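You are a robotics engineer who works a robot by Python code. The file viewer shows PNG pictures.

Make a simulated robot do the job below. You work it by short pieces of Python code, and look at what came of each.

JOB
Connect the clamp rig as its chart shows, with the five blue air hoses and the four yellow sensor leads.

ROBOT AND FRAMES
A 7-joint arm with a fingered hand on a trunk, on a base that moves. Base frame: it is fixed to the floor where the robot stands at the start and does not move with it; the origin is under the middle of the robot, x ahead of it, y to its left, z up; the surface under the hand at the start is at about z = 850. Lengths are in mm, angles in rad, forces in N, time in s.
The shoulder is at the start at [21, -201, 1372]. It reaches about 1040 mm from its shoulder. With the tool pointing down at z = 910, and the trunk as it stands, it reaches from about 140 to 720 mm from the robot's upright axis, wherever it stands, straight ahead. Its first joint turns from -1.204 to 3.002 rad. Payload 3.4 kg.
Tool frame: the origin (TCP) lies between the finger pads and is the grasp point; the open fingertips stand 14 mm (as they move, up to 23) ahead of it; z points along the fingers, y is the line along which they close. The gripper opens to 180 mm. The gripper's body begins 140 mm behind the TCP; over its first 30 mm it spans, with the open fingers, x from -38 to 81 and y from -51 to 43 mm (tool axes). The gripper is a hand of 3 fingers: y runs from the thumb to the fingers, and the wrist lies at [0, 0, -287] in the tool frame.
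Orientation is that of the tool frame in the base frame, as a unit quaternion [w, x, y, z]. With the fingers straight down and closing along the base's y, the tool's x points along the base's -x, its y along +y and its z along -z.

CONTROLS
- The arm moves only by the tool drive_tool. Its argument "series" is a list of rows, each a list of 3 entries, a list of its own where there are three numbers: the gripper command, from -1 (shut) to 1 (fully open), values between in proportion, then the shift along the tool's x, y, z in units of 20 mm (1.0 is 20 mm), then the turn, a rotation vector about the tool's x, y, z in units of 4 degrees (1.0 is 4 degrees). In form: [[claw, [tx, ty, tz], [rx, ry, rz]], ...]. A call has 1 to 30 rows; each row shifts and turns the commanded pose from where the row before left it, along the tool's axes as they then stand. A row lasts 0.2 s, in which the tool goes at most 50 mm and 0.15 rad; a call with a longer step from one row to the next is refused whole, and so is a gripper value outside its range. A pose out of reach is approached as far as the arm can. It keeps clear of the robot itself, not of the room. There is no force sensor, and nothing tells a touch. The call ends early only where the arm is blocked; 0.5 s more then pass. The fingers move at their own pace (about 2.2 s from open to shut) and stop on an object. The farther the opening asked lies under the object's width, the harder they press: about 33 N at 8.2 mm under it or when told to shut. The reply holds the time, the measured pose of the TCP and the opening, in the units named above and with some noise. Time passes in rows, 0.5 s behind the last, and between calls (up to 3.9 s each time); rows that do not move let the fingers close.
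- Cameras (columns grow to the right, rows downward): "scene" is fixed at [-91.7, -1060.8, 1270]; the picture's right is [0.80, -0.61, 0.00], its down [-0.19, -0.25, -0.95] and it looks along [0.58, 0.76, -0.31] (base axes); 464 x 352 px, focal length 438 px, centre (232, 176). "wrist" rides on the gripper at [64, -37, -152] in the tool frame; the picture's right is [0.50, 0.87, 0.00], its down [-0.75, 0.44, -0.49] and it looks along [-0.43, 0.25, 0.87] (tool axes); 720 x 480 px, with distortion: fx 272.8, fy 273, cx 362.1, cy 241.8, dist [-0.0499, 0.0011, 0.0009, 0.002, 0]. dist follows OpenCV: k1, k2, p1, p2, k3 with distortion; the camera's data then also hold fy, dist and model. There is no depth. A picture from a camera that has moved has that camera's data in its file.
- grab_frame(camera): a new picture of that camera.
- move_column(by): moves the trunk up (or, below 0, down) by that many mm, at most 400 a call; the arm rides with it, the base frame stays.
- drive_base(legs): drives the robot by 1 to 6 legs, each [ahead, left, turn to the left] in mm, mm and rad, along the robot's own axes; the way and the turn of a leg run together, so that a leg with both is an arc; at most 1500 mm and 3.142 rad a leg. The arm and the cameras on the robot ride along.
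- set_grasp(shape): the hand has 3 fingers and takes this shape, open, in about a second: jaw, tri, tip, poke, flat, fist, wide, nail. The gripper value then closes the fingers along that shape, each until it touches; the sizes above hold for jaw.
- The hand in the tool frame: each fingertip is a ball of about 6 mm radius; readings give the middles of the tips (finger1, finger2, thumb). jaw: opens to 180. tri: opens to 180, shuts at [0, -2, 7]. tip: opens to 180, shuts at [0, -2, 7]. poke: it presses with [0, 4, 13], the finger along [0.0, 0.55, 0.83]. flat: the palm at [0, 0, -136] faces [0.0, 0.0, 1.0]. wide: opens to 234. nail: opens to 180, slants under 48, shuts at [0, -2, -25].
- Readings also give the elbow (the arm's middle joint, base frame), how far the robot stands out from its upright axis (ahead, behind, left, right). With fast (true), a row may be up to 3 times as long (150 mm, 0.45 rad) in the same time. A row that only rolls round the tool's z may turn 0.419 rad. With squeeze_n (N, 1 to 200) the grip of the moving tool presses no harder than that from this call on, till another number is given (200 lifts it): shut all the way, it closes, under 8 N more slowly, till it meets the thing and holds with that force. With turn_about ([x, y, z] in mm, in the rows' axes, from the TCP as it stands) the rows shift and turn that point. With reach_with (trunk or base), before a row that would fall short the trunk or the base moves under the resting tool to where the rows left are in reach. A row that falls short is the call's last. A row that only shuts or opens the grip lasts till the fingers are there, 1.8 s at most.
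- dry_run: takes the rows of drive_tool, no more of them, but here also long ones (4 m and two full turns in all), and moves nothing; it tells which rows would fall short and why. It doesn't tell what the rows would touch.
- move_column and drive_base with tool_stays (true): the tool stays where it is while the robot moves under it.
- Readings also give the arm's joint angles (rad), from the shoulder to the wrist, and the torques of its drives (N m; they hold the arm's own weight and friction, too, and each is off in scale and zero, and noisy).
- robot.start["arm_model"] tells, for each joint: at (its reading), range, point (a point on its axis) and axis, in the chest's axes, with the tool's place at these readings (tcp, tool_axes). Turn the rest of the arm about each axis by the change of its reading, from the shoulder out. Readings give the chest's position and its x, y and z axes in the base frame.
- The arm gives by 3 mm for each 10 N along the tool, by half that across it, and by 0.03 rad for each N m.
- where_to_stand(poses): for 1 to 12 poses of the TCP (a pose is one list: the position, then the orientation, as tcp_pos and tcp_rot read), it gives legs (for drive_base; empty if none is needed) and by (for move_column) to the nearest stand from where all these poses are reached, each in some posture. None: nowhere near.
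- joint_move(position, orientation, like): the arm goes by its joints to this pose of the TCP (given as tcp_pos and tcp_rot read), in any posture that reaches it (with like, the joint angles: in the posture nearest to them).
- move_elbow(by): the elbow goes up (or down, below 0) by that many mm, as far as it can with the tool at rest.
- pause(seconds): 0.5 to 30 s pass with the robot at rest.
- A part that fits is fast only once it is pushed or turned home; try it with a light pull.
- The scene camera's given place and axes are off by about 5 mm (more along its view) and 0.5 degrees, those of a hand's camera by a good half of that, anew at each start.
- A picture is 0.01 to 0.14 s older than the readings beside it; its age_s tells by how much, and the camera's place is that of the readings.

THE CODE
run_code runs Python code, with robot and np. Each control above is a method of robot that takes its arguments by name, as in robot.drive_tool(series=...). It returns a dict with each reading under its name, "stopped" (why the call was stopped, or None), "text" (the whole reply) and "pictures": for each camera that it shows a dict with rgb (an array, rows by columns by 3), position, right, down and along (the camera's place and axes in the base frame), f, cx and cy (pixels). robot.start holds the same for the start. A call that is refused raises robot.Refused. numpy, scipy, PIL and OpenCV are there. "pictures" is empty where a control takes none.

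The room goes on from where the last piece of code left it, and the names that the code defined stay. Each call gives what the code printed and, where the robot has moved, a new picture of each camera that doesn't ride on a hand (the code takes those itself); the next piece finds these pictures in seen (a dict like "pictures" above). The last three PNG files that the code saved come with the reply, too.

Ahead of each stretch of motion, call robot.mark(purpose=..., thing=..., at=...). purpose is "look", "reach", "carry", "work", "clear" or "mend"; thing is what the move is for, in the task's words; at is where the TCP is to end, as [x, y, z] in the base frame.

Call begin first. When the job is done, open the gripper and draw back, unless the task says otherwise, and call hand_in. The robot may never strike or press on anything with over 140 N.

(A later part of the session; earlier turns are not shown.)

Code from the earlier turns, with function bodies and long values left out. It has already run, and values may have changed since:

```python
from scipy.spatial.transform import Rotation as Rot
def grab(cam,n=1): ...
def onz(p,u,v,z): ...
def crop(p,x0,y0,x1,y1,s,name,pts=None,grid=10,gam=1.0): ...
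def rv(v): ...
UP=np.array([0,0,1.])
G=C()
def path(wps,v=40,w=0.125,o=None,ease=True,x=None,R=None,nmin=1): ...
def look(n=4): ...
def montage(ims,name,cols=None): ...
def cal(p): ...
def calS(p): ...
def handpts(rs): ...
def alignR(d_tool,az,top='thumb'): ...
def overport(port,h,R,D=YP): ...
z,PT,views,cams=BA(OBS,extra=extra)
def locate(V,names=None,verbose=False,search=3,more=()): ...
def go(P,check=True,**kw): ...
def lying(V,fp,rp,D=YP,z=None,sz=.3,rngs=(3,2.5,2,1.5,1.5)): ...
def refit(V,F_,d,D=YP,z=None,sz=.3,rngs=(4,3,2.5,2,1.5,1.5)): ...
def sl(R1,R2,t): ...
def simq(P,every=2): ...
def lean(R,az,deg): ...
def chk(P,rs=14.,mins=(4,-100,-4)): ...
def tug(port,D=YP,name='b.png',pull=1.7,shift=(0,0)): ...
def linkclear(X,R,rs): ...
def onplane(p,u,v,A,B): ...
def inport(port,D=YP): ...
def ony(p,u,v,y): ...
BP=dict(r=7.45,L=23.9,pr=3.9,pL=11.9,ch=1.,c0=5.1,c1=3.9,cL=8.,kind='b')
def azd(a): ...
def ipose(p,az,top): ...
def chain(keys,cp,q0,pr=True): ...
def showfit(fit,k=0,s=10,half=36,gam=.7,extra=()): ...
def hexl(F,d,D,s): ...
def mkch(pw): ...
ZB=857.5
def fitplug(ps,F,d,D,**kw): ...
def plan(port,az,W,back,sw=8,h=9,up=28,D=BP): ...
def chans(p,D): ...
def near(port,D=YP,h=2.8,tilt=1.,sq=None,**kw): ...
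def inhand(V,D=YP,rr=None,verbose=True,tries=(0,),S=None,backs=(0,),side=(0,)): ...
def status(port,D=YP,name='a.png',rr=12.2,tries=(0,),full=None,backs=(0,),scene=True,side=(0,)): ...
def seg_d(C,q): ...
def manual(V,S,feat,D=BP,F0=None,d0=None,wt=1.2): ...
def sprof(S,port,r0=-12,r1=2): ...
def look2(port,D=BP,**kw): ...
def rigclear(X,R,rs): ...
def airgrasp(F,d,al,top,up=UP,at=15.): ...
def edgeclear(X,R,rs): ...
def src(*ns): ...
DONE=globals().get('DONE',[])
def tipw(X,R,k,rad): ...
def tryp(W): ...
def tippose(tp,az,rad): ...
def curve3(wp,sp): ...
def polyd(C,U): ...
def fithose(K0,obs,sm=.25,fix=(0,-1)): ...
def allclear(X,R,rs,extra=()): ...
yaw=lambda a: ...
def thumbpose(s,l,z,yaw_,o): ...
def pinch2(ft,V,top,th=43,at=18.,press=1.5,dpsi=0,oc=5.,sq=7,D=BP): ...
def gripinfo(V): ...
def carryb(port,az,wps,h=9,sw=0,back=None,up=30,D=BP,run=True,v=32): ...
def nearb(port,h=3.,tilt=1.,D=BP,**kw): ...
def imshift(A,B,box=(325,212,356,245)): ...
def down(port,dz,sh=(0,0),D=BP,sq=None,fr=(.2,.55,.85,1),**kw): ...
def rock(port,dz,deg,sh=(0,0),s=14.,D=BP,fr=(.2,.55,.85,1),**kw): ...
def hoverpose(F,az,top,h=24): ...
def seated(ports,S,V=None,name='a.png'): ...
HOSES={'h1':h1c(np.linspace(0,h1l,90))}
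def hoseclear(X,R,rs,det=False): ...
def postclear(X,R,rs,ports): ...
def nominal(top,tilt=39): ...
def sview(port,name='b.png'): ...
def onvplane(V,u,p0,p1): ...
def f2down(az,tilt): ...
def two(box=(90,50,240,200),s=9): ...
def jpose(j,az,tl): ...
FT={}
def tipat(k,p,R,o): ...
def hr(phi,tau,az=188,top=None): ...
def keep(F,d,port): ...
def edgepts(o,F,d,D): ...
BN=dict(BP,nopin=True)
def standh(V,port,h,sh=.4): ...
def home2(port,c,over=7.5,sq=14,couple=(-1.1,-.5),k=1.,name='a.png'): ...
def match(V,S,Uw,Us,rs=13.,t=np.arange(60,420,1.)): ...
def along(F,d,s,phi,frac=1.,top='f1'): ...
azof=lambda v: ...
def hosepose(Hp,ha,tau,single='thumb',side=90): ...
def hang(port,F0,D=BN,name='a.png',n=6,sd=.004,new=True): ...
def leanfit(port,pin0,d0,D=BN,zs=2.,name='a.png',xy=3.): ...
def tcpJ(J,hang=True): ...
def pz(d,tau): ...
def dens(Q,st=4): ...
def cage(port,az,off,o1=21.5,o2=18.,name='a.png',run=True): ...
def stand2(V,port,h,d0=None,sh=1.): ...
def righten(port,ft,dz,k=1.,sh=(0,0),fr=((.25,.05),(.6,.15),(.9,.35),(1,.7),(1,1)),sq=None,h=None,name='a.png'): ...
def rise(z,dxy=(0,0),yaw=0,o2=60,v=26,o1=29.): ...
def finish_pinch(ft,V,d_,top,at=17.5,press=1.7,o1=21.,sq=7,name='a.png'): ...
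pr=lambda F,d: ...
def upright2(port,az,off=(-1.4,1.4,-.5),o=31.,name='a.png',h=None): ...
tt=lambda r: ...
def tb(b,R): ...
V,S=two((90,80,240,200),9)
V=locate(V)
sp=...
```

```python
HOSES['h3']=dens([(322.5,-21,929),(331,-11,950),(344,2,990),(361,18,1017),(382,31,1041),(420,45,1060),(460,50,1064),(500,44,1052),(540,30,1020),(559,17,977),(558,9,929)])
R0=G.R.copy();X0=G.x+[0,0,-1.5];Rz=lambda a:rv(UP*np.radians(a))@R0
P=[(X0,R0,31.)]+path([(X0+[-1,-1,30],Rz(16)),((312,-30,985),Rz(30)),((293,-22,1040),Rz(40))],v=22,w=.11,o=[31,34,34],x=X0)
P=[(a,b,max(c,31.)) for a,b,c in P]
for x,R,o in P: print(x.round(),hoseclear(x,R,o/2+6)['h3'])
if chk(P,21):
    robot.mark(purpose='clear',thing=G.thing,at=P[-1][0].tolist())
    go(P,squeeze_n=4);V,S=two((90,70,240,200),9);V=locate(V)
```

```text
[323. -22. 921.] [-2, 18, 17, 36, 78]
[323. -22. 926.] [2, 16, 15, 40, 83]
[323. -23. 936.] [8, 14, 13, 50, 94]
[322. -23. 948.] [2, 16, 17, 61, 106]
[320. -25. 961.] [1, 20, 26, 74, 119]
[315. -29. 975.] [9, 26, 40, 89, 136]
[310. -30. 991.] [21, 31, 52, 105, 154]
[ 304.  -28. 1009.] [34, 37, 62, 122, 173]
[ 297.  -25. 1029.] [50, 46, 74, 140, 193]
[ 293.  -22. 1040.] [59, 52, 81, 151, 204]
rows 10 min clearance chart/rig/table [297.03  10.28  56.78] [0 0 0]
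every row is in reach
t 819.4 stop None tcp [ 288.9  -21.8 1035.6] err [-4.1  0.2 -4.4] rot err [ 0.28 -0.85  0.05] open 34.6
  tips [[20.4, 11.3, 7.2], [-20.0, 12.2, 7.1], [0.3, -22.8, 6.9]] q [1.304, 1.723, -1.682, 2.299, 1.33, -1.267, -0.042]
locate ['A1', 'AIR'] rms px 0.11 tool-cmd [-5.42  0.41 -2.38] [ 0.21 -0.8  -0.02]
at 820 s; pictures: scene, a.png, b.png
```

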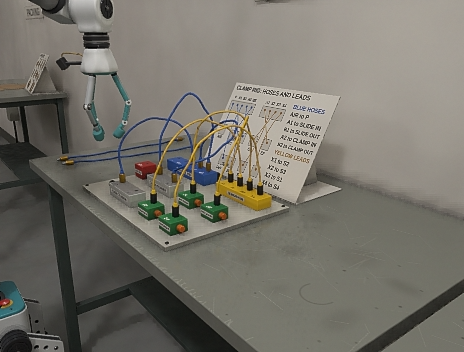

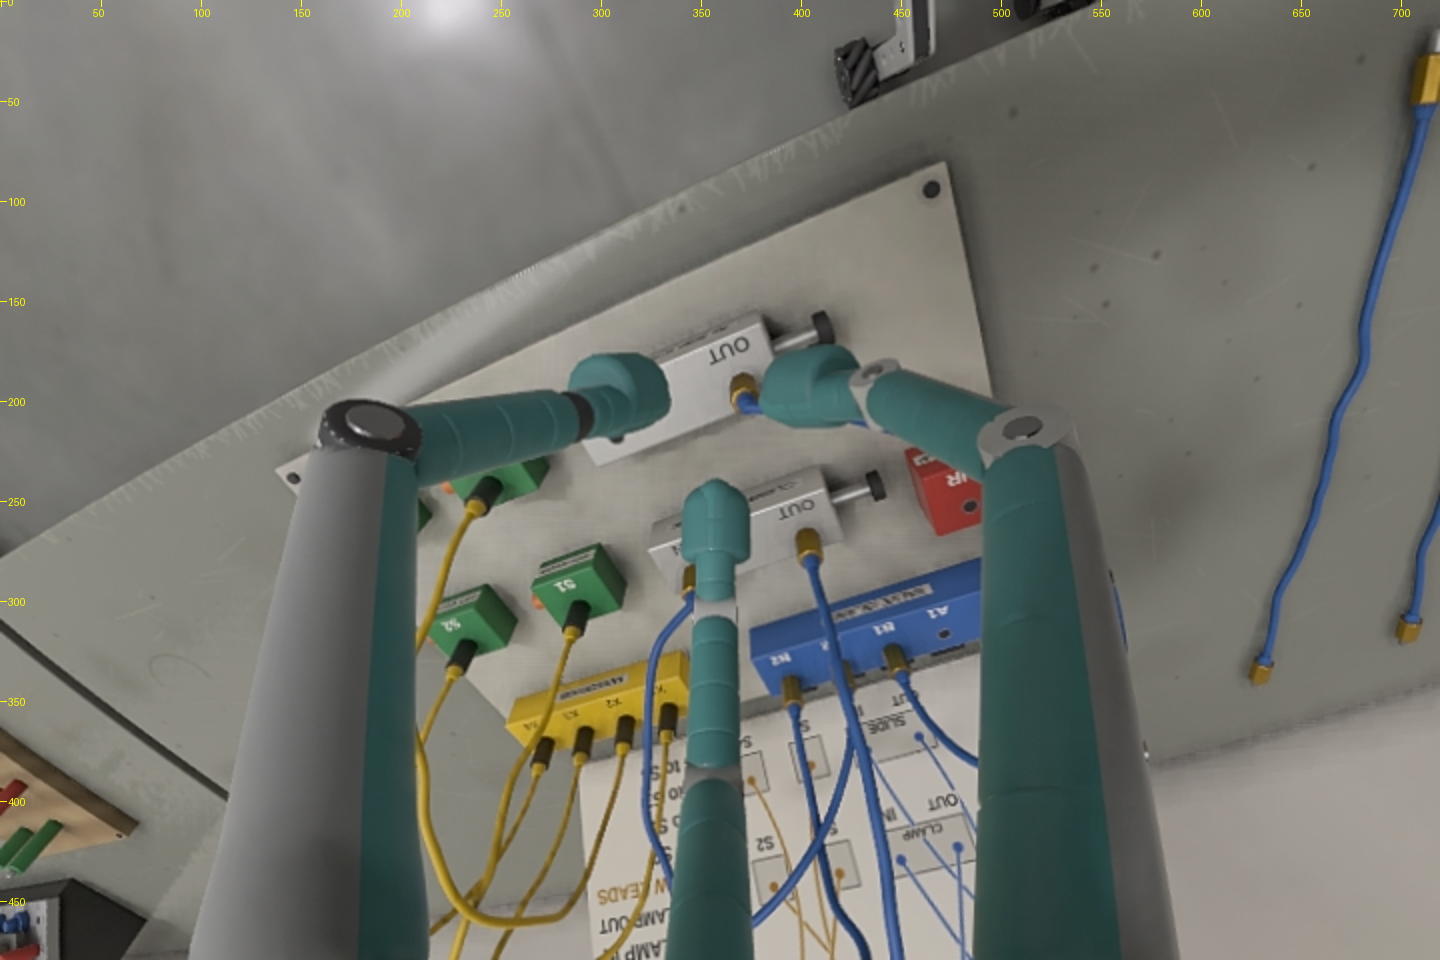

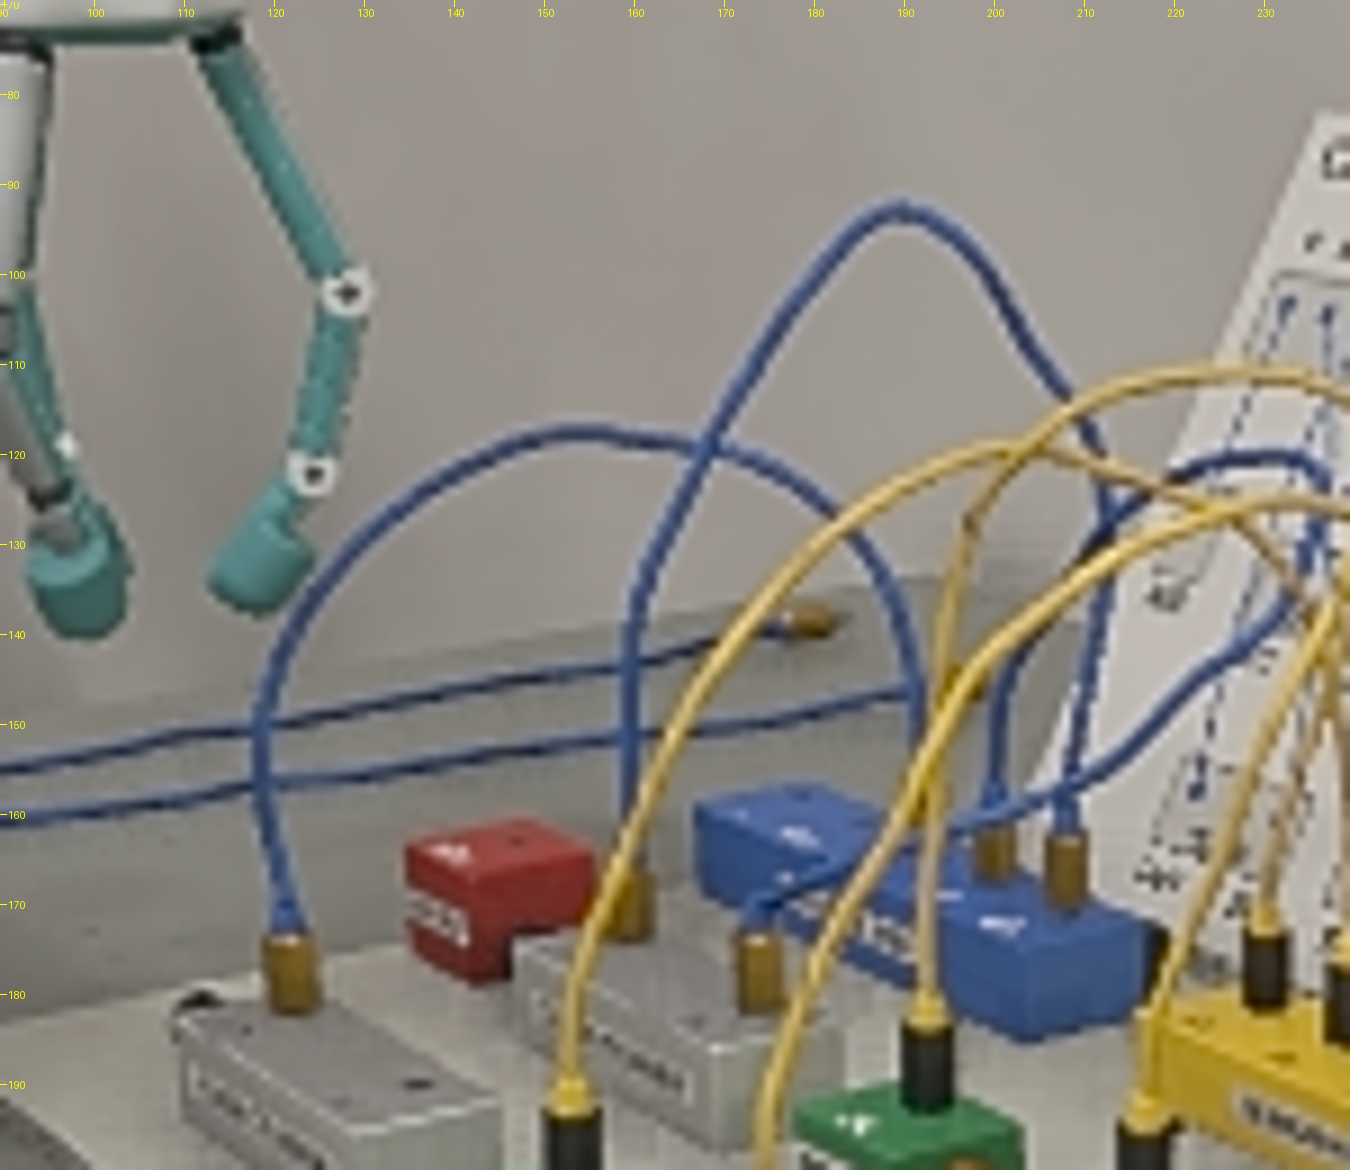

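```python
V1=V;G.thing='fourth blue air hose';G.top='thumb'
Xh,Rh=hoverpose(FT['h4n']['F'],172.5,'thumb');print(Xh,np.degrees(Rot.from_matrix(G.R.T@Rh).magnitude()))
HOSES['h3']=dens([(322.5,-21,929),(329,0,945),(343,32,975),(375,68,1008),(420,88,1025),(460,92,1030),(500,85,1026),(540,60,1012),(559,20,970),(558,9,929)])
Xm=np.array([296,150,1052.]);Rm=sl(G.R,Rh,.22)
P=path([((288,60,1058),sl(G.R,Rh,.08)),(Xm,Rm)],v=36,w=.13,o=30)
for x,R,o in P: print(x.round(),hoseclear(x,R,o/2+6)['h3'])
if chk(P,21):
    robot.mark(purpose='reach',thing=G.thing,at=(Xh-UP*24).tolist())
    go(P);V,S=two((90,70,240,200),9);V=locate(V)
```

```text
[311.93 377.7  889.76] 64.10648588954827
[ 291.   -5. 1046.] [76, 76, 96, 187, 231]
[ 289.   29. 1055.] [80, 70, 95, 186, 236]
[ 288.   63. 1058.] [87, 67, 96, 184, 239]
[ 290.   98. 1058.] [99, 68, 101, 179, 241]
[ 293.  133. 1055.] [116, 73, 112, 175, 244]
[ 296.  150. 1052.] [126, 78, 119, 173, 246]
rows 6 min clearance chart/rig/table [357.8  135.16 181.66] [5 0 0]
every row is in reach
t 821.4 stop None tcp [ 292.3  151.3 1049.2] err [-3.7  1.3 -2.8] rot err [ 0.14 -0.87 -0.11] open 29.5
  tips [[19.1, 11.2, 6.4], [-18.8, 10.7, 6.5], [0.3, -20.7, 6.5]] q [1.361, 1.312, -1.676, 2.419, 1.438, -1.524, 0.628]
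locate ['SI', 'A1', 'P', 'AIR'] rms px 0.11 tool-cmd [-3.72  3.86 -1.24] [ 0.05 -0.9  -0.07]
at 821 s; pictures: scene, a.png, b.png
```

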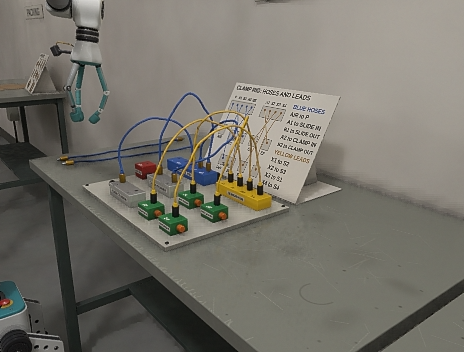

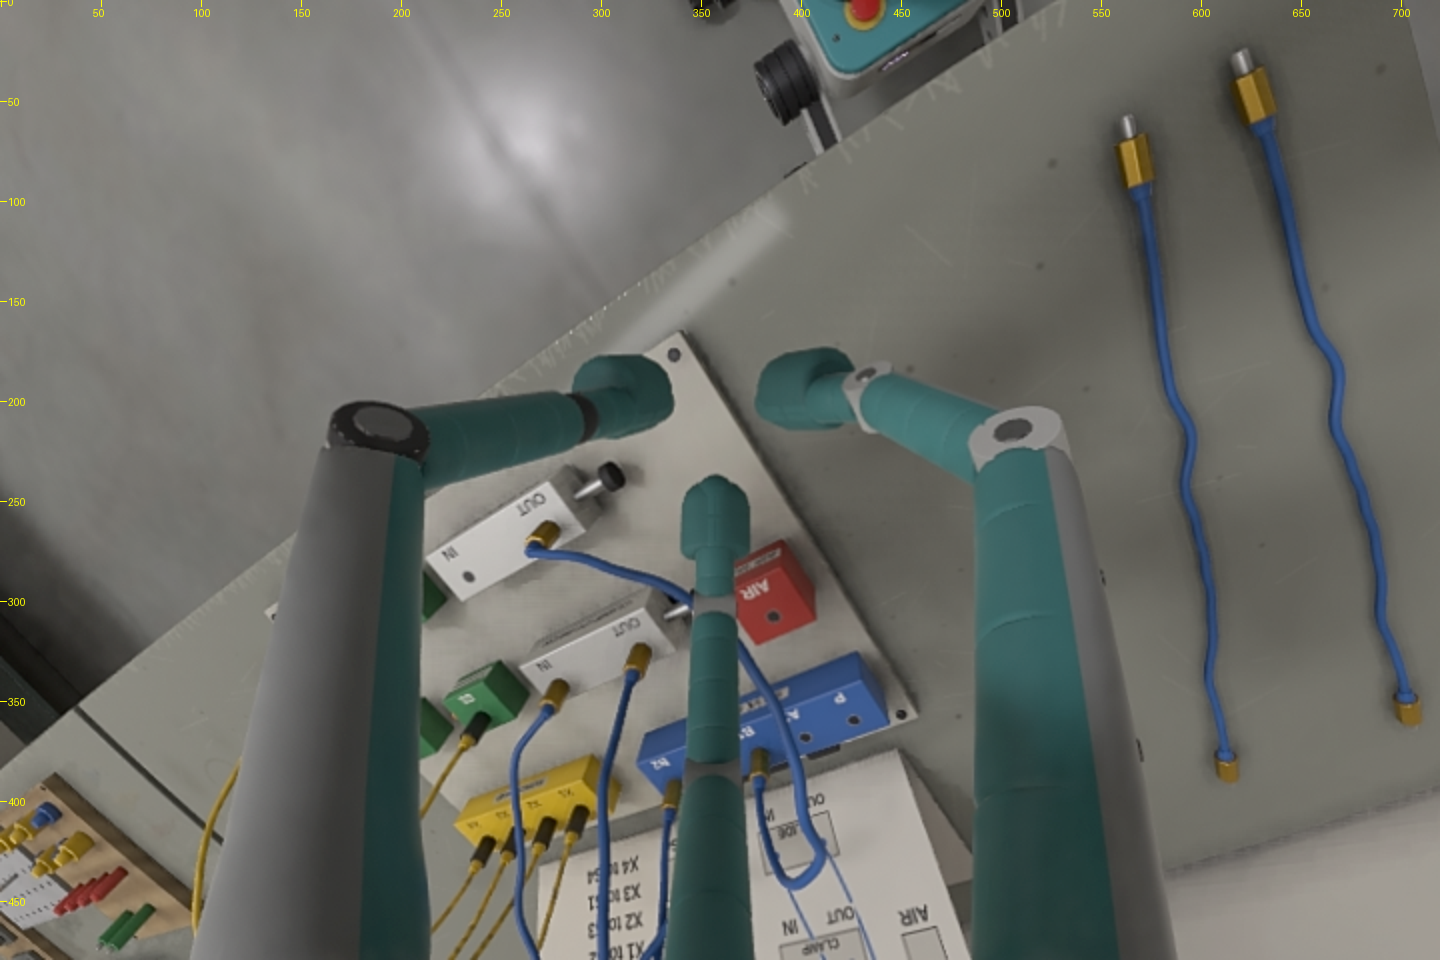

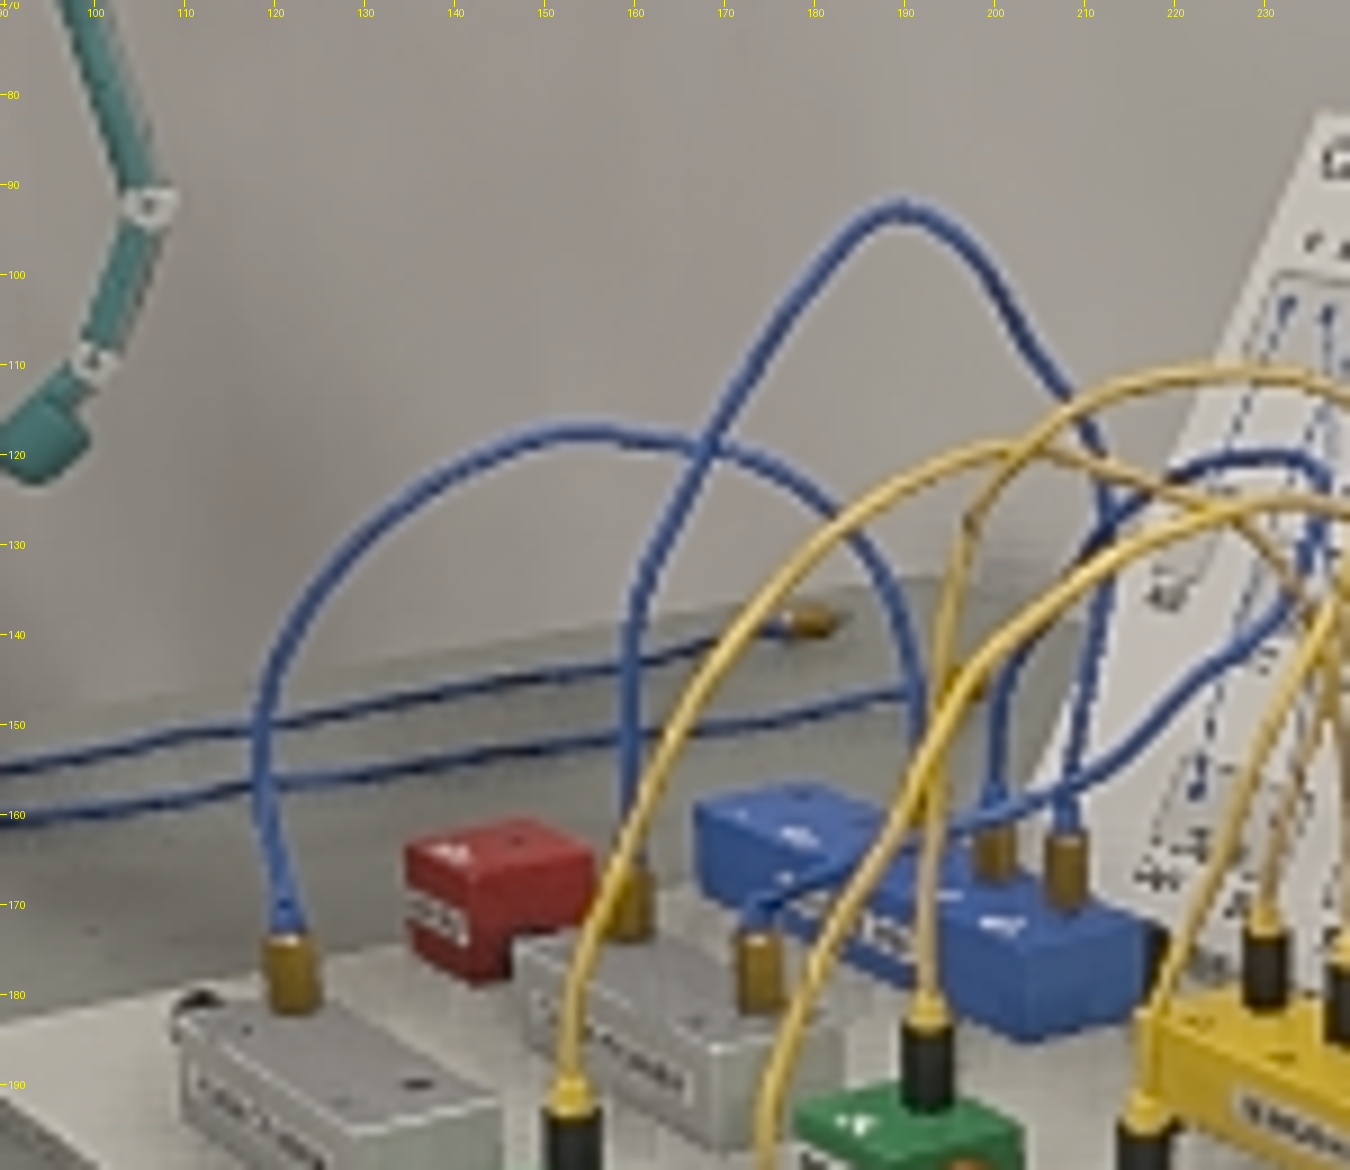

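```python
sp=[(121,169),(119,160),(118.3,152),(120,143),(125,134),(133,126.5),(143,120.5),(153,117.6),(163,118.6),(172,120.7),(180,125.5),(187,133),(190.5,142),(191.5,150),(191.8,156)]
match(V,S,[(285,277),(305,285),(330,292),(345,300),(371,325),(385,348),(397,375),(402,405),(410,423),(407,434),(397,442),(388,432),(382,415)],sp,21.,t=np.arange(100,460,1.))
f5=lying(V,(623,34),(629,60),BP,ZB);f4n=lying(V,(565,68),(569,90),BP,ZB);f4f=lying(V,(614,388),(612,379),BP,ZB);f5f=lying(V,(705,359),(703,350),BP,ZB)
```

```text
(285, 277) [([333.0, 12.0, 941.0], 157.0)]
(305, 285) [([345.0, 42.0, 963.0], 122.7)]
(330, 292) [([360.0, 68.0, 974.0], 101.8)]
(345, 300) [([371.0, 81.0, 981.0], 94.0)]
(371, 325) [([398.0, 98.0, 999.0], 87.2)]
(385, 348) [([418.0, 102.0, 1012.0], 92.8)]
(397, 375) [([442.0, 102.0, 1022.0], 108.9)]
(402, 405) [([469.0, 93.0, 1032.0], 131.1), ([573.0, 40.0, 944.0], 272.5)]
(410, 423) [([497.0, 87.0, 1030.0], 158.3), ([571.0, 52.0, 975.0], 254.0)]
(407, 434) [([520.0, 72.0, 1024.0], 183.6), ([552.0, 57.0, 1001.0], 226.0)]
(397, 442) [([525.0, 58.0, 1026.0], 191.0)]
(388, 432) [([501.0, 61.0, 1031.0], 168.5), ([549.0, 33.0, 995.0], 233.7)]
(382, 415) [([468.0, 72.0, 1037.0], 134.3), ([558.0, 18.0, 963.0], 260.4)]
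F [291.93 445.43 857.59] az -178.2 dz -0.01 sd [0.1  0.24 0.31 0.02 0.01] rms 0.25 [88]
F [292.53 384.05 857.51] az 173.4 dz 0.02 sd [0.12 0.21 0.3  0.03 0.01] rms 0.31 [76]
F [781.86 325.61 857.47] az -5.1 dz -0.01 sd [0.58 0.21 0.3  0.01 0.01] rms 0.21 [72]
F [784.65 463.97 857.49] az 2.9 dz -0.01 sd [0.57 0.28 0.3  0.01 0.01] rms 0.18 [74]
at 821 s; pictures: none, as the robot has not moved
```

```python
HOSES['h3']=dens([(322.5,-21,929),(333,12,948),(345,42,963),(360,68,974),(371,81,981),(398,98,999),(418,102,1012),(442,102,1022),(469,95,1031),(497,87,1030),(520,72,1024),(538,52,1014),(549,33,995),(558,18,963),(558,9,929)])
FT['h5n']=f5;FT['h5f']=f5f;FT['h4f']=f4f
Xh,Rh=hoverpose(np.array([293.3,382,ZB]),172.8,'thumb');Xh=Xh+[3,0,1.5]
P=path([((305,290,985),sl(G.R,Rh,.7)),(Xh,Rh)],v=36,w=.13,o=[27,26])
if chk(P,19):
    go(P);V=locate(cal(look(6)));G.V=V
    ft=refit(V,np.array([293.3,381,ZB]),azd(172.8),BP,ZB,sz=.05);fz=refit(V,ft['F'],ft['d'],BP,ZB,sz=5,rngs=(2,1.5,1.5));f5=refit(V,FT['h5n']['F']-[0,2,0],FT['h5n']['d'],BP,ZB,sz=5)
    montage([showfit(ft,s=8,half=45),showfit(f5,s=8,half=45)],'a.png')
```

```text
rows 10 min clearance chart/rig/table [277.62 149.6   22.63] [9 0 9]
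every row is in reach
t 823.9 stop None tcp [315.  379.2 891.4] err [ 0.37 -0.48  0.14] rot err [ 0.3  -0.61  0.24] open 26.2
  tips [[16.7, 8.6, 6.4], [-17.1, 9.8, 6.4], [0.5, -20.4, 6.3]] q [1.127, 0.447, -1.728, 1.417, 1.944, -1.545, 1.04]
locate [] rms px 0.00 tool-cmd [-2.07 -1.95  0.9 ] [ 0.32 -0.57  0.23]
F [291.88 378.74 857.5 ] az 172.8 dz -0.00 sd [0.14 0.1  0.05 0.01 0.01] rms 0.32 [81]
F [290.64 378.19 855.8 ] az 172.4 dz 0.01 sd [0.79 0.35 1.04 0.01 0.01] rms 0.32 [81]
F [295.21 440.03 862.41] az -178.5 dz -0.07 sd [0.56 0.08 0.72 0.01 0.01] rms 0.29 [88]
at 824 s; pictures: scene, a.png
```

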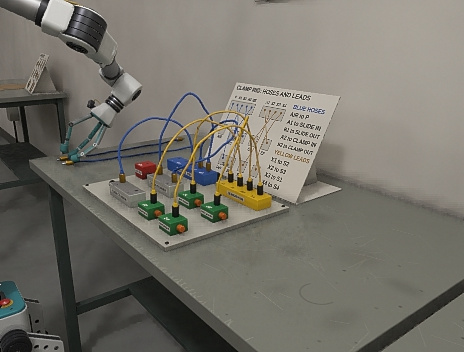

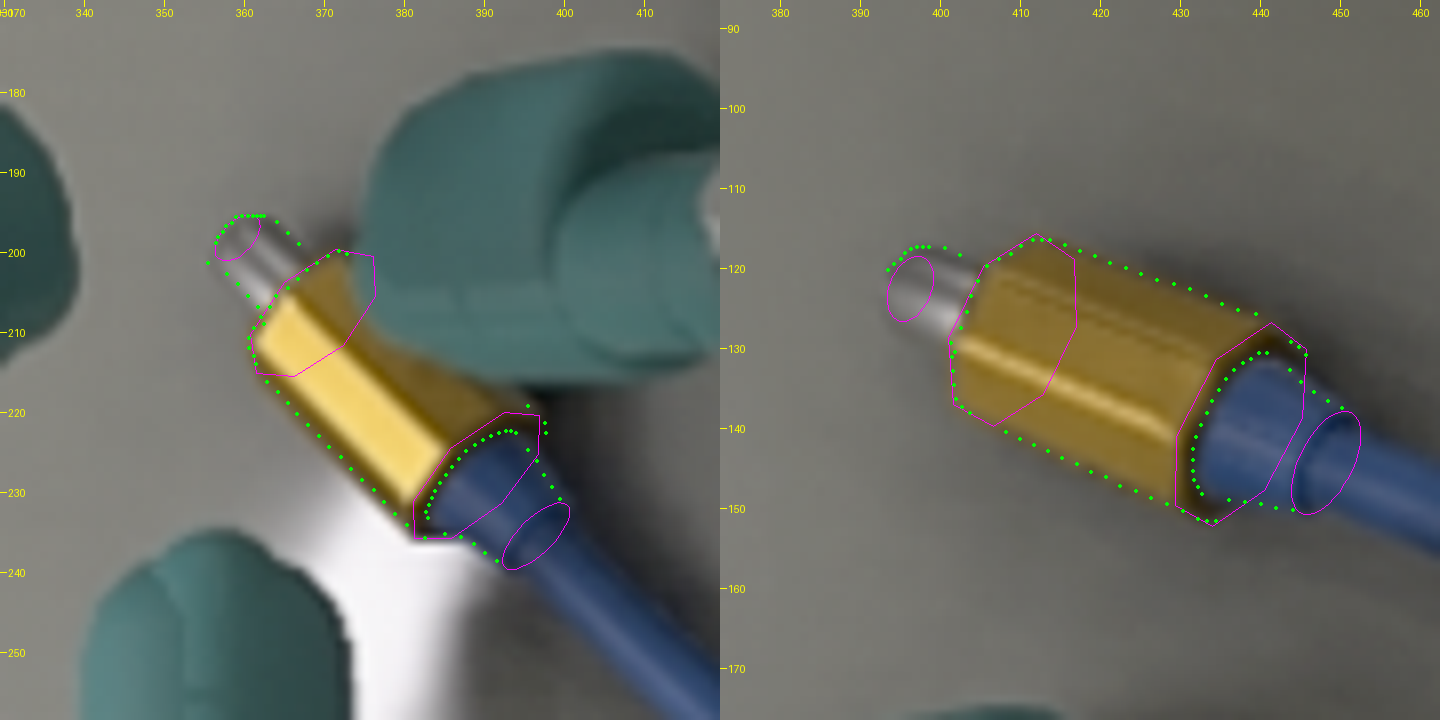

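```python
V=pinch2(ft,V,'thumb',at=17.,press=1.9)
print(np.linalg.norm(V['tips'][0]-V['tips'][1]))
showfit(G.ft,s=10,half=45).save('a.png')
```

```text
t 826.1 stop None tcp [310.6 379.8 865.1] err [-0.69  1.31  0.64] rot err [ 0.33 -0.72  0.15] open 14.1
  tips [[12.1, 4.3, 6.5], [-10.9, 4.3, 7.3], [-0.2, -10.4, 6.1]] q [1.086, 0.421, -1.731, 1.358, 1.918, -1.527, 1.004]
locate [] rms px 0.00 tool-cmd [-2.27  0.3   1.48] [ 0.43 -0.71  0.3 ]
F [-0.83 -5.71 19.52] d [-0.01 -0.69  0.72] tilt 43.6 rms 0.35 [42] [-16.43 -15.68  -6.49] [12.92 10.26 12.67]
tip radii [12.8 11.7 10.4] plug at tip plane: along top -6.2 side -0.7
23.013908837917995
at 826 s; pictures: scene, a.png
```

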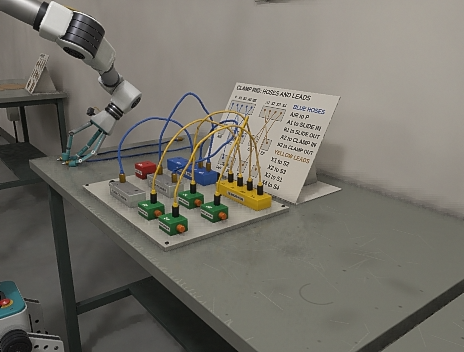

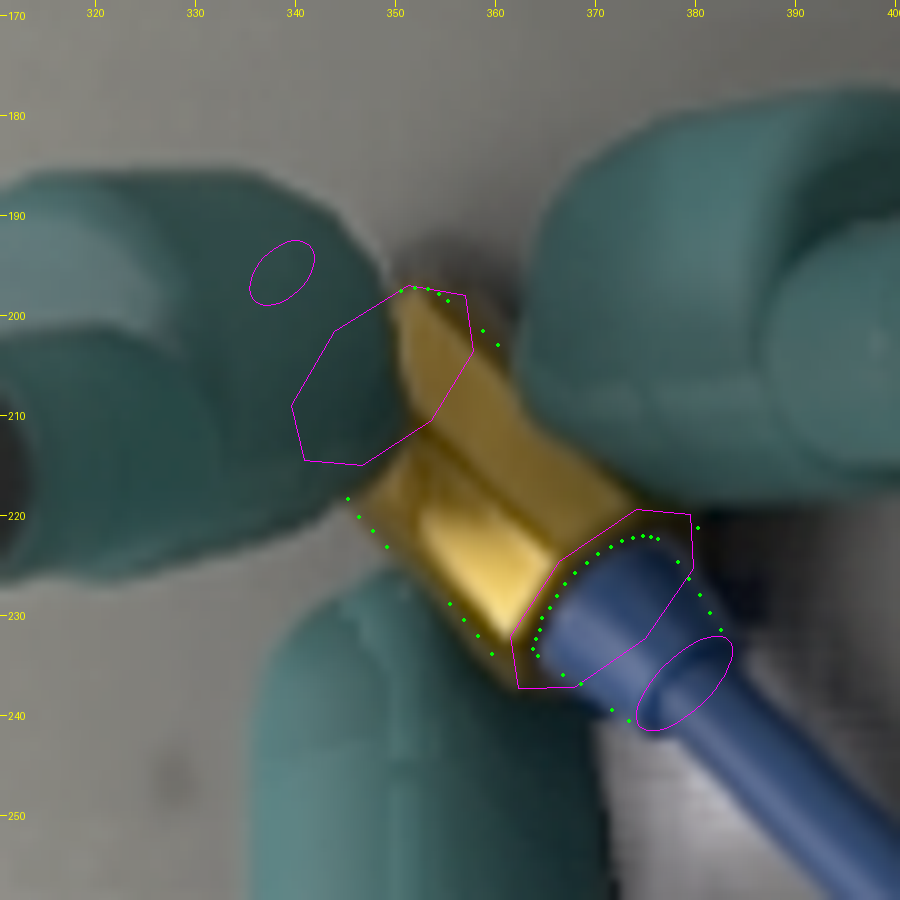

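```python
bt=G.F-G.d*31.7
H4=dens(np.array([(0,0,0),(5.5,9,38),(14,18,54),(41,55,74),(71,99,68),(110,155,35)])+PT['A1']+UP*40)
def hc(X,R,Q,rs=12.):
    H=handpts(rs);D_=np.linalg.norm((H[:,:3]@R.T+X)[:,None]-Q[None],axis=2)-H[:,3:4]-2.7;return [round(D_[a:b].min()) for a,b in((0,42),(42,84),(84,126),(126,134),(134,136))]
for az in(105,115,125,135,145):
    Ri=alignR(G.d,az,'thumb');Xi=overport(PT['A1'],-4,Ri,BP)
    print(az,'h3',hoseclear(Xi,Ri,12)['h3'],'h3 +14',hoseclear(Xi+UP*14,Ri,12)['h3'],'own',hc(Xi,Ri,H4[5:]),postclear(Xi,Ri,12,['B1']),rigclear(Xi,Ri,12))
def plugR(az,pitch):
    Ri=alignR(G.d,az,'thumb');return lean(Ri,az,-(90-pitch))
print(plugR(172.8,0)@G.d,G.R@G.d)
Ws=[((329,291,947),plugR(173,12)),((379,215,1025),plugR(165,36)),((462,172,1040),plugR(145,62)),((556,152,1000),plugR(122,84)),((566,100,962),plugR(120,90))]
W=[(tb(b,R),R) for b,R in Ws]
carryb('A1',120,W,h=10,back=(0,0),up=6,run=False,v=32)
for x,R,o in G.P[2:]:print(x.round(),round(np.linalg.norm(x+R@bt-[750,328,857])),hoseclear(x,R,12)['h3'])
simq(G.P,3)
```

```text
105 h3 [36, 12, 48, 36, 120] h3 +14 [33, 1, 44, 41, 120] own [3, 22, 39, 54, 53] [25] [ 93.9   6.4 187.2  40.4  64.6]
115 h3 [38, 5, 47, 22, 108] h3 +14 [34, -6, 44, 29, 108] own [9, 23, 40, 66, 77] [24] [ 91.5   6.4 184.2  40.4  52.7]
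125 h3 [39, -3, 46, 8, 94] h3 +14 [36, -8, 43, 17, 95] own [16, 23, 40, 78, 98] [22] [ 90.2   6.4 180.6  40.4  40.4]
135 h3 [38, -8, 37, -4, 78] h3 +14 [37, 2, 32, 4, 78] own [18, 23, 40, 87, 115] [20] [ 90.2   6.4 178.2  40.4  30.3]
145 h3 [25, 5, 19, -18, 58] h3 +14 [27, 13, 11, -7, 59] own [18, 23, 40, 95, 129] [18] [ 91.4   6.4 167.2  40.4  24.4]
[-0.99  0.13 -0.  ] [-0.99  0.12  0.01]
rows 24 min clearance chart/rig/table [91.61 19.06  1.66] [21 23  0]
every row is in reach
[311. 378. 885.] 429 [282, 227, 257, 208, 296]
[311. 365. 895.] 427 [267, 212, 244, 195, 284]
[312. 340. 915.] 427 [241, 183, 223, 174, 263]
[313. 316. 934.] 429 [218, 156, 205, 154, 246]
[314. 293. 954.] 432 [200, 132, 194, 140, 234]
[321. 270. 976.] 434 [188, 111, 188, 136, 230]
[ 335.  248. 1001.] 431 [161, 97, 161, 142, 230]
[ 353.  229. 1019.] 427 [137, 90, 138, 152, 232]
[ 369.  216. 1026.] 420 [119, 79, 121, 157, 231]
[ 387.  205. 1028.] 410 [104, 68, 105, 159, 228]
[ 406.  196. 1030.] 400 [92, 60, 92, 161, 225]
[ 427.  188. 1032.] 388 [83, 52, 83, 161, 220]
[ 447.  182. 1032.] 377 [76, 46, 76, 158, 216]
[ 471.  177. 1030.] 362 [76, 43, 74, 154, 212]
[ 499.  173. 1021.] 340 [80, 43, 81, 147, 208]
[ 525.  170. 1009.] 319 [87, 46, 88, 139, 206]
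[545. 165. 995.] 303 [94, 50, 96, 132, 205]
[555. 154. 979.] 296 [96, 47, 99, 120, 196]
[561. 128. 957.] 301 [91, 28, 97, 90, 171]
[561.  97. 947.] 320 [70, 7, 78, 61, 142]
[554.  61. 945.] 351 [36, -7, 45, 31, 106]
[553.  58. 937.] 352 [35, -10, 44, 23, 102]
0 [ 1.09  0.42 -1.73  1.33  1.93 -1.55  0.99] 0.0 0.0 [ 300.  135. 1265.] [ 520.  352. 1064.]
3 [ 1.13  0.5  -1.73  1.47  1.93 -1.54  1.04] 0.0 0.0 [ 298.  107. 1285.] [ 513.  340. 1098.]
6 [ 1.25  0.79 -1.73  1.84  1.81 -1.48  1.14] 0.0 0.0 [ 259.   13. 1342.] [ 474.  270. 1191.]
9 [ 1.37  1.07 -1.7   2.16  1.57 -1.42  1.32] 0.0 0.0 [ 190.  -59. 1392.] [ 422.  210. 1297.]
12 [ 1.35  1.14 -1.71  2.26  1.23 -1.38  1.62] 0.0 0.0 [ 165.  -74. 1394.] [ 393.  205. 1317.]
15 [ 1.3   1.05 -1.74  2.21  0.88 -1.46  1.97] 0.0 0.0 [ 190.  -56. 1375.] [ 396.  239. 1300.]
18 [ 1.22  0.8  -1.79  1.92  0.67 -1.6   2.27] 0.0 0.0 [ 252.   10. 1333.] [ 450.  300. 1230.]
21 [ 1.13  0.78 -1.85  1.73  0.51 -1.55  2.33] 0.0 0.0 [ 244.   13. 1306.] [ 459.  267. 1155.]
23 [ 1.11  0.86 -1.85  1.73  0.47 -1.49  2.31] 0.0 0.0 [ 224.   -7. 1307.] [ 451.  228. 1145.]
at 826 s; pictures: scene
```

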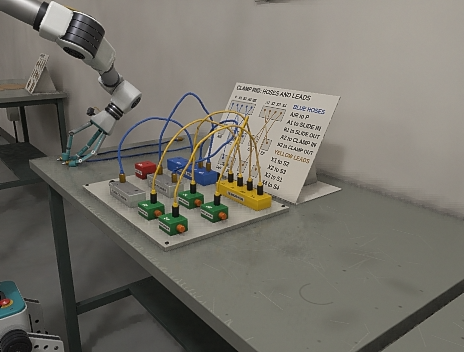

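```python
Ws=[((329,291,947),plugR(173,12)),((379,215,1025),plugR(165,36)),((462,172,1040),plugR(143,62)),((556,152,998),plugR(118,84)),((565,100,958),plugR(114,90))]
W=[(tb(b,R),R) for b,R in Ws]
carryb('A1',114,W,h=10,back=(0,0),up=4,v=32)
crop(G.S,130,80,240,180,10,'c.png',grid=10,gam=.8)
```

```text
rows 24 min clearance chart/rig/table [89.9  19.06  1.66] [21 23  0]
every row is in reach
t 831.8 stop None tcp [551.1  59.8 937.1] err [-2.92  1.68 -0.08] rot err [ 0.4  -0.59 -0.11] open 6.1
  tips [[8.2, 3.0, 7.3], [-8.2, 4.3, 7.4], [0.0, -9.4, 7.2]] q [1.187, 0.801, -1.936, 1.714, 0.569, -1.534, 2.433]
locate ['SI', 'P'] rms px 0.05 tool-cmd [-2.49  2.27  0.57] [ 0.31 -0.59 -0.1 ]
F [ 2.12 -7.82 22.41] d [ 0.11 -0.89  0.44] tilt 64.2 rms 0.15 [6, 17] [-15.61 -18.46  -5.43] [11.78 11.74 14.45]
pin-port [0.24 7.67 7.94] (wrist only [-1.19  7.88 11.13] ) dir [-0.03  0.37 -0.93]
tip radii [8.7 9.3 9.4] plug at tip plane: along top -23.8 side -1.6
at 832 s; pictures: scene, a.png, b.png, c.png
```

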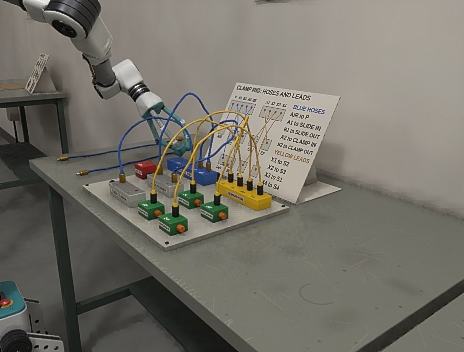

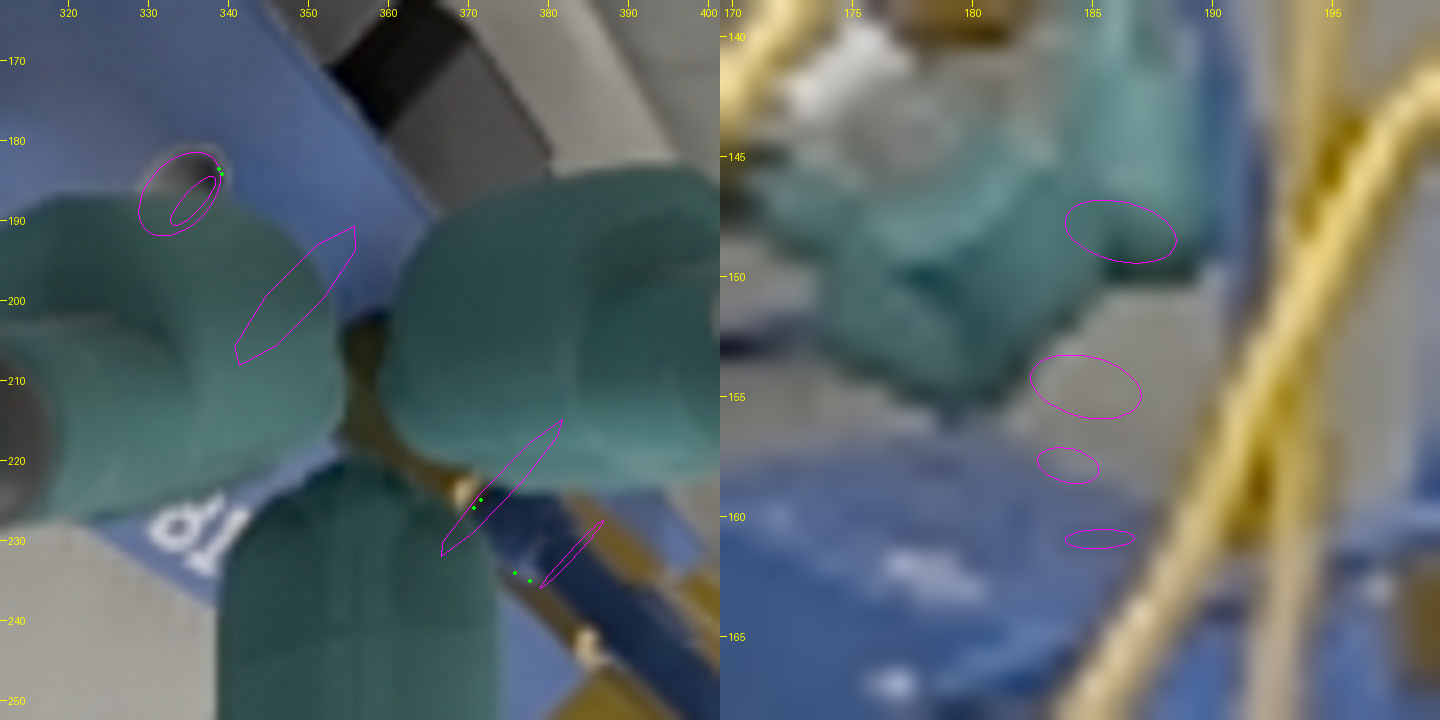

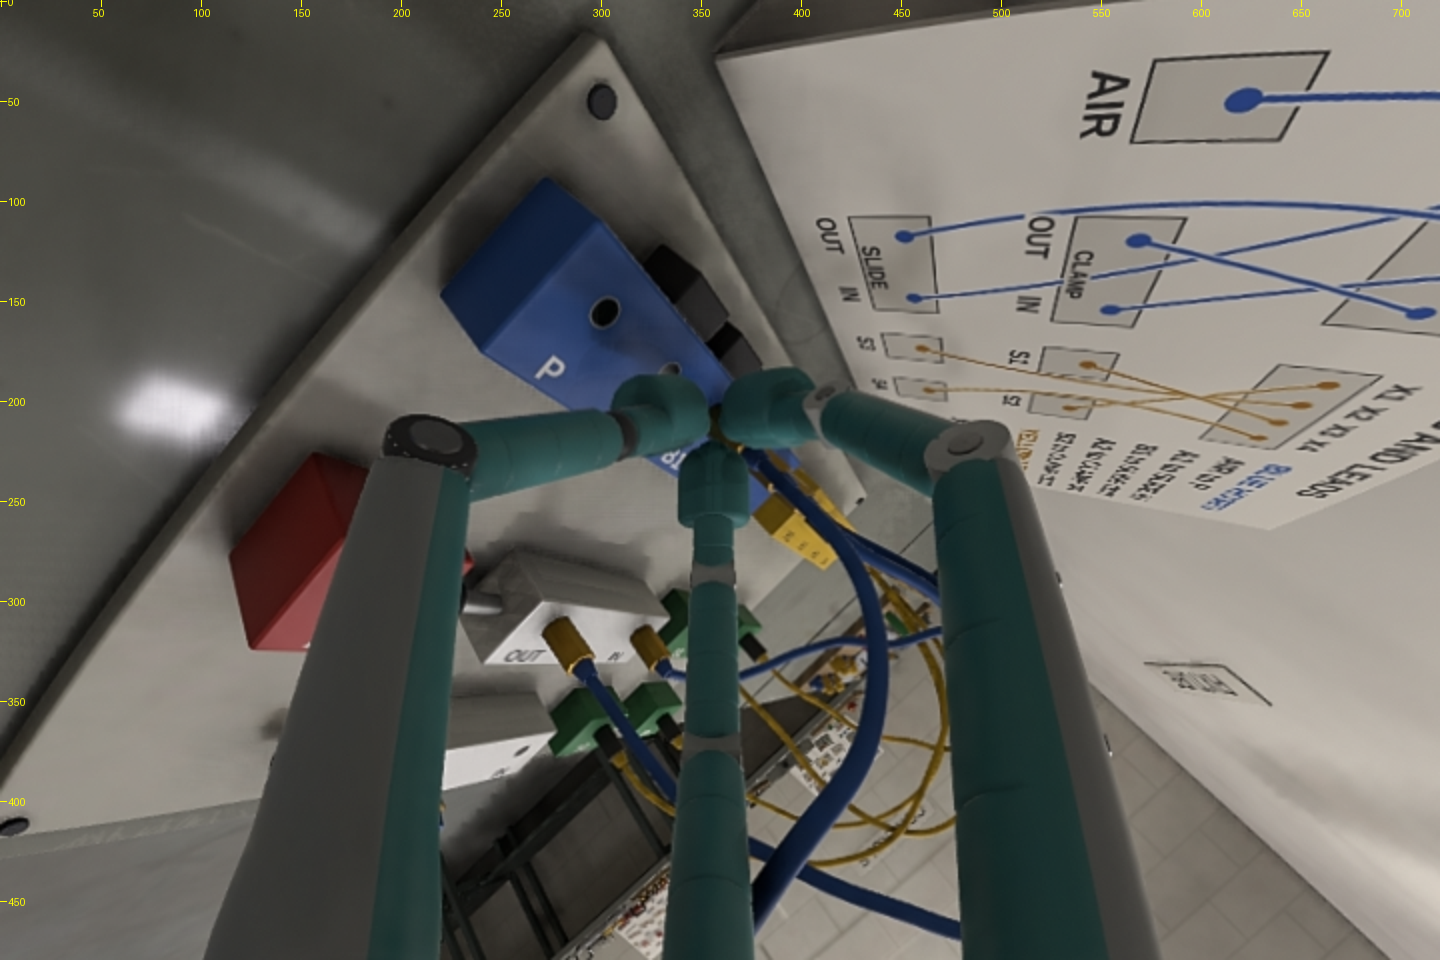

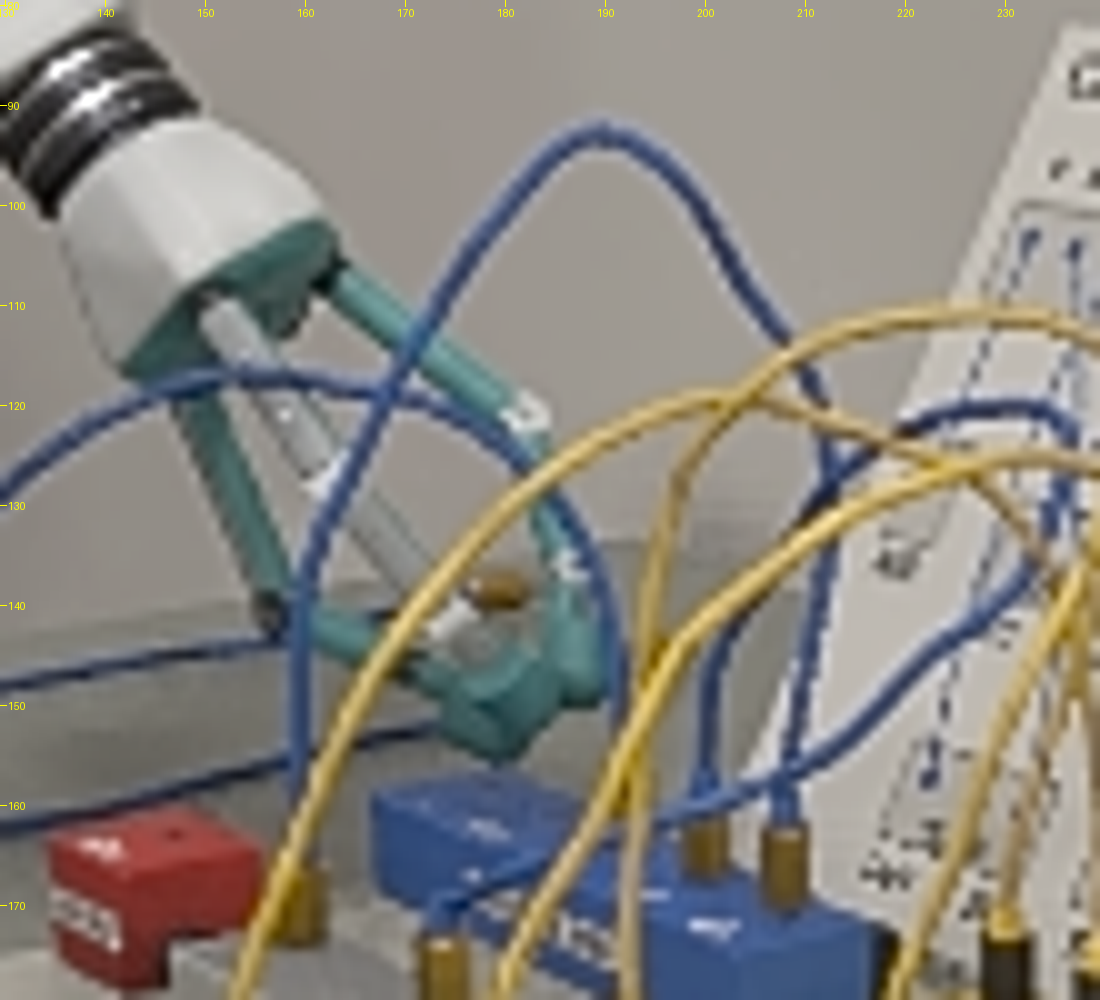

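```python
S=calS(grab('scene',48));crop(S,50,130,210,190,9,'a.png',grid=10,gam=.8);crop(S,68,162,100,182,36,'b.png',grid=2,gam=.8)
print(onz(S,82,173,ZB))
```

```text
[301.28 242.05 857.5 ]
at 832 s; pictures: a.png, b.png
```

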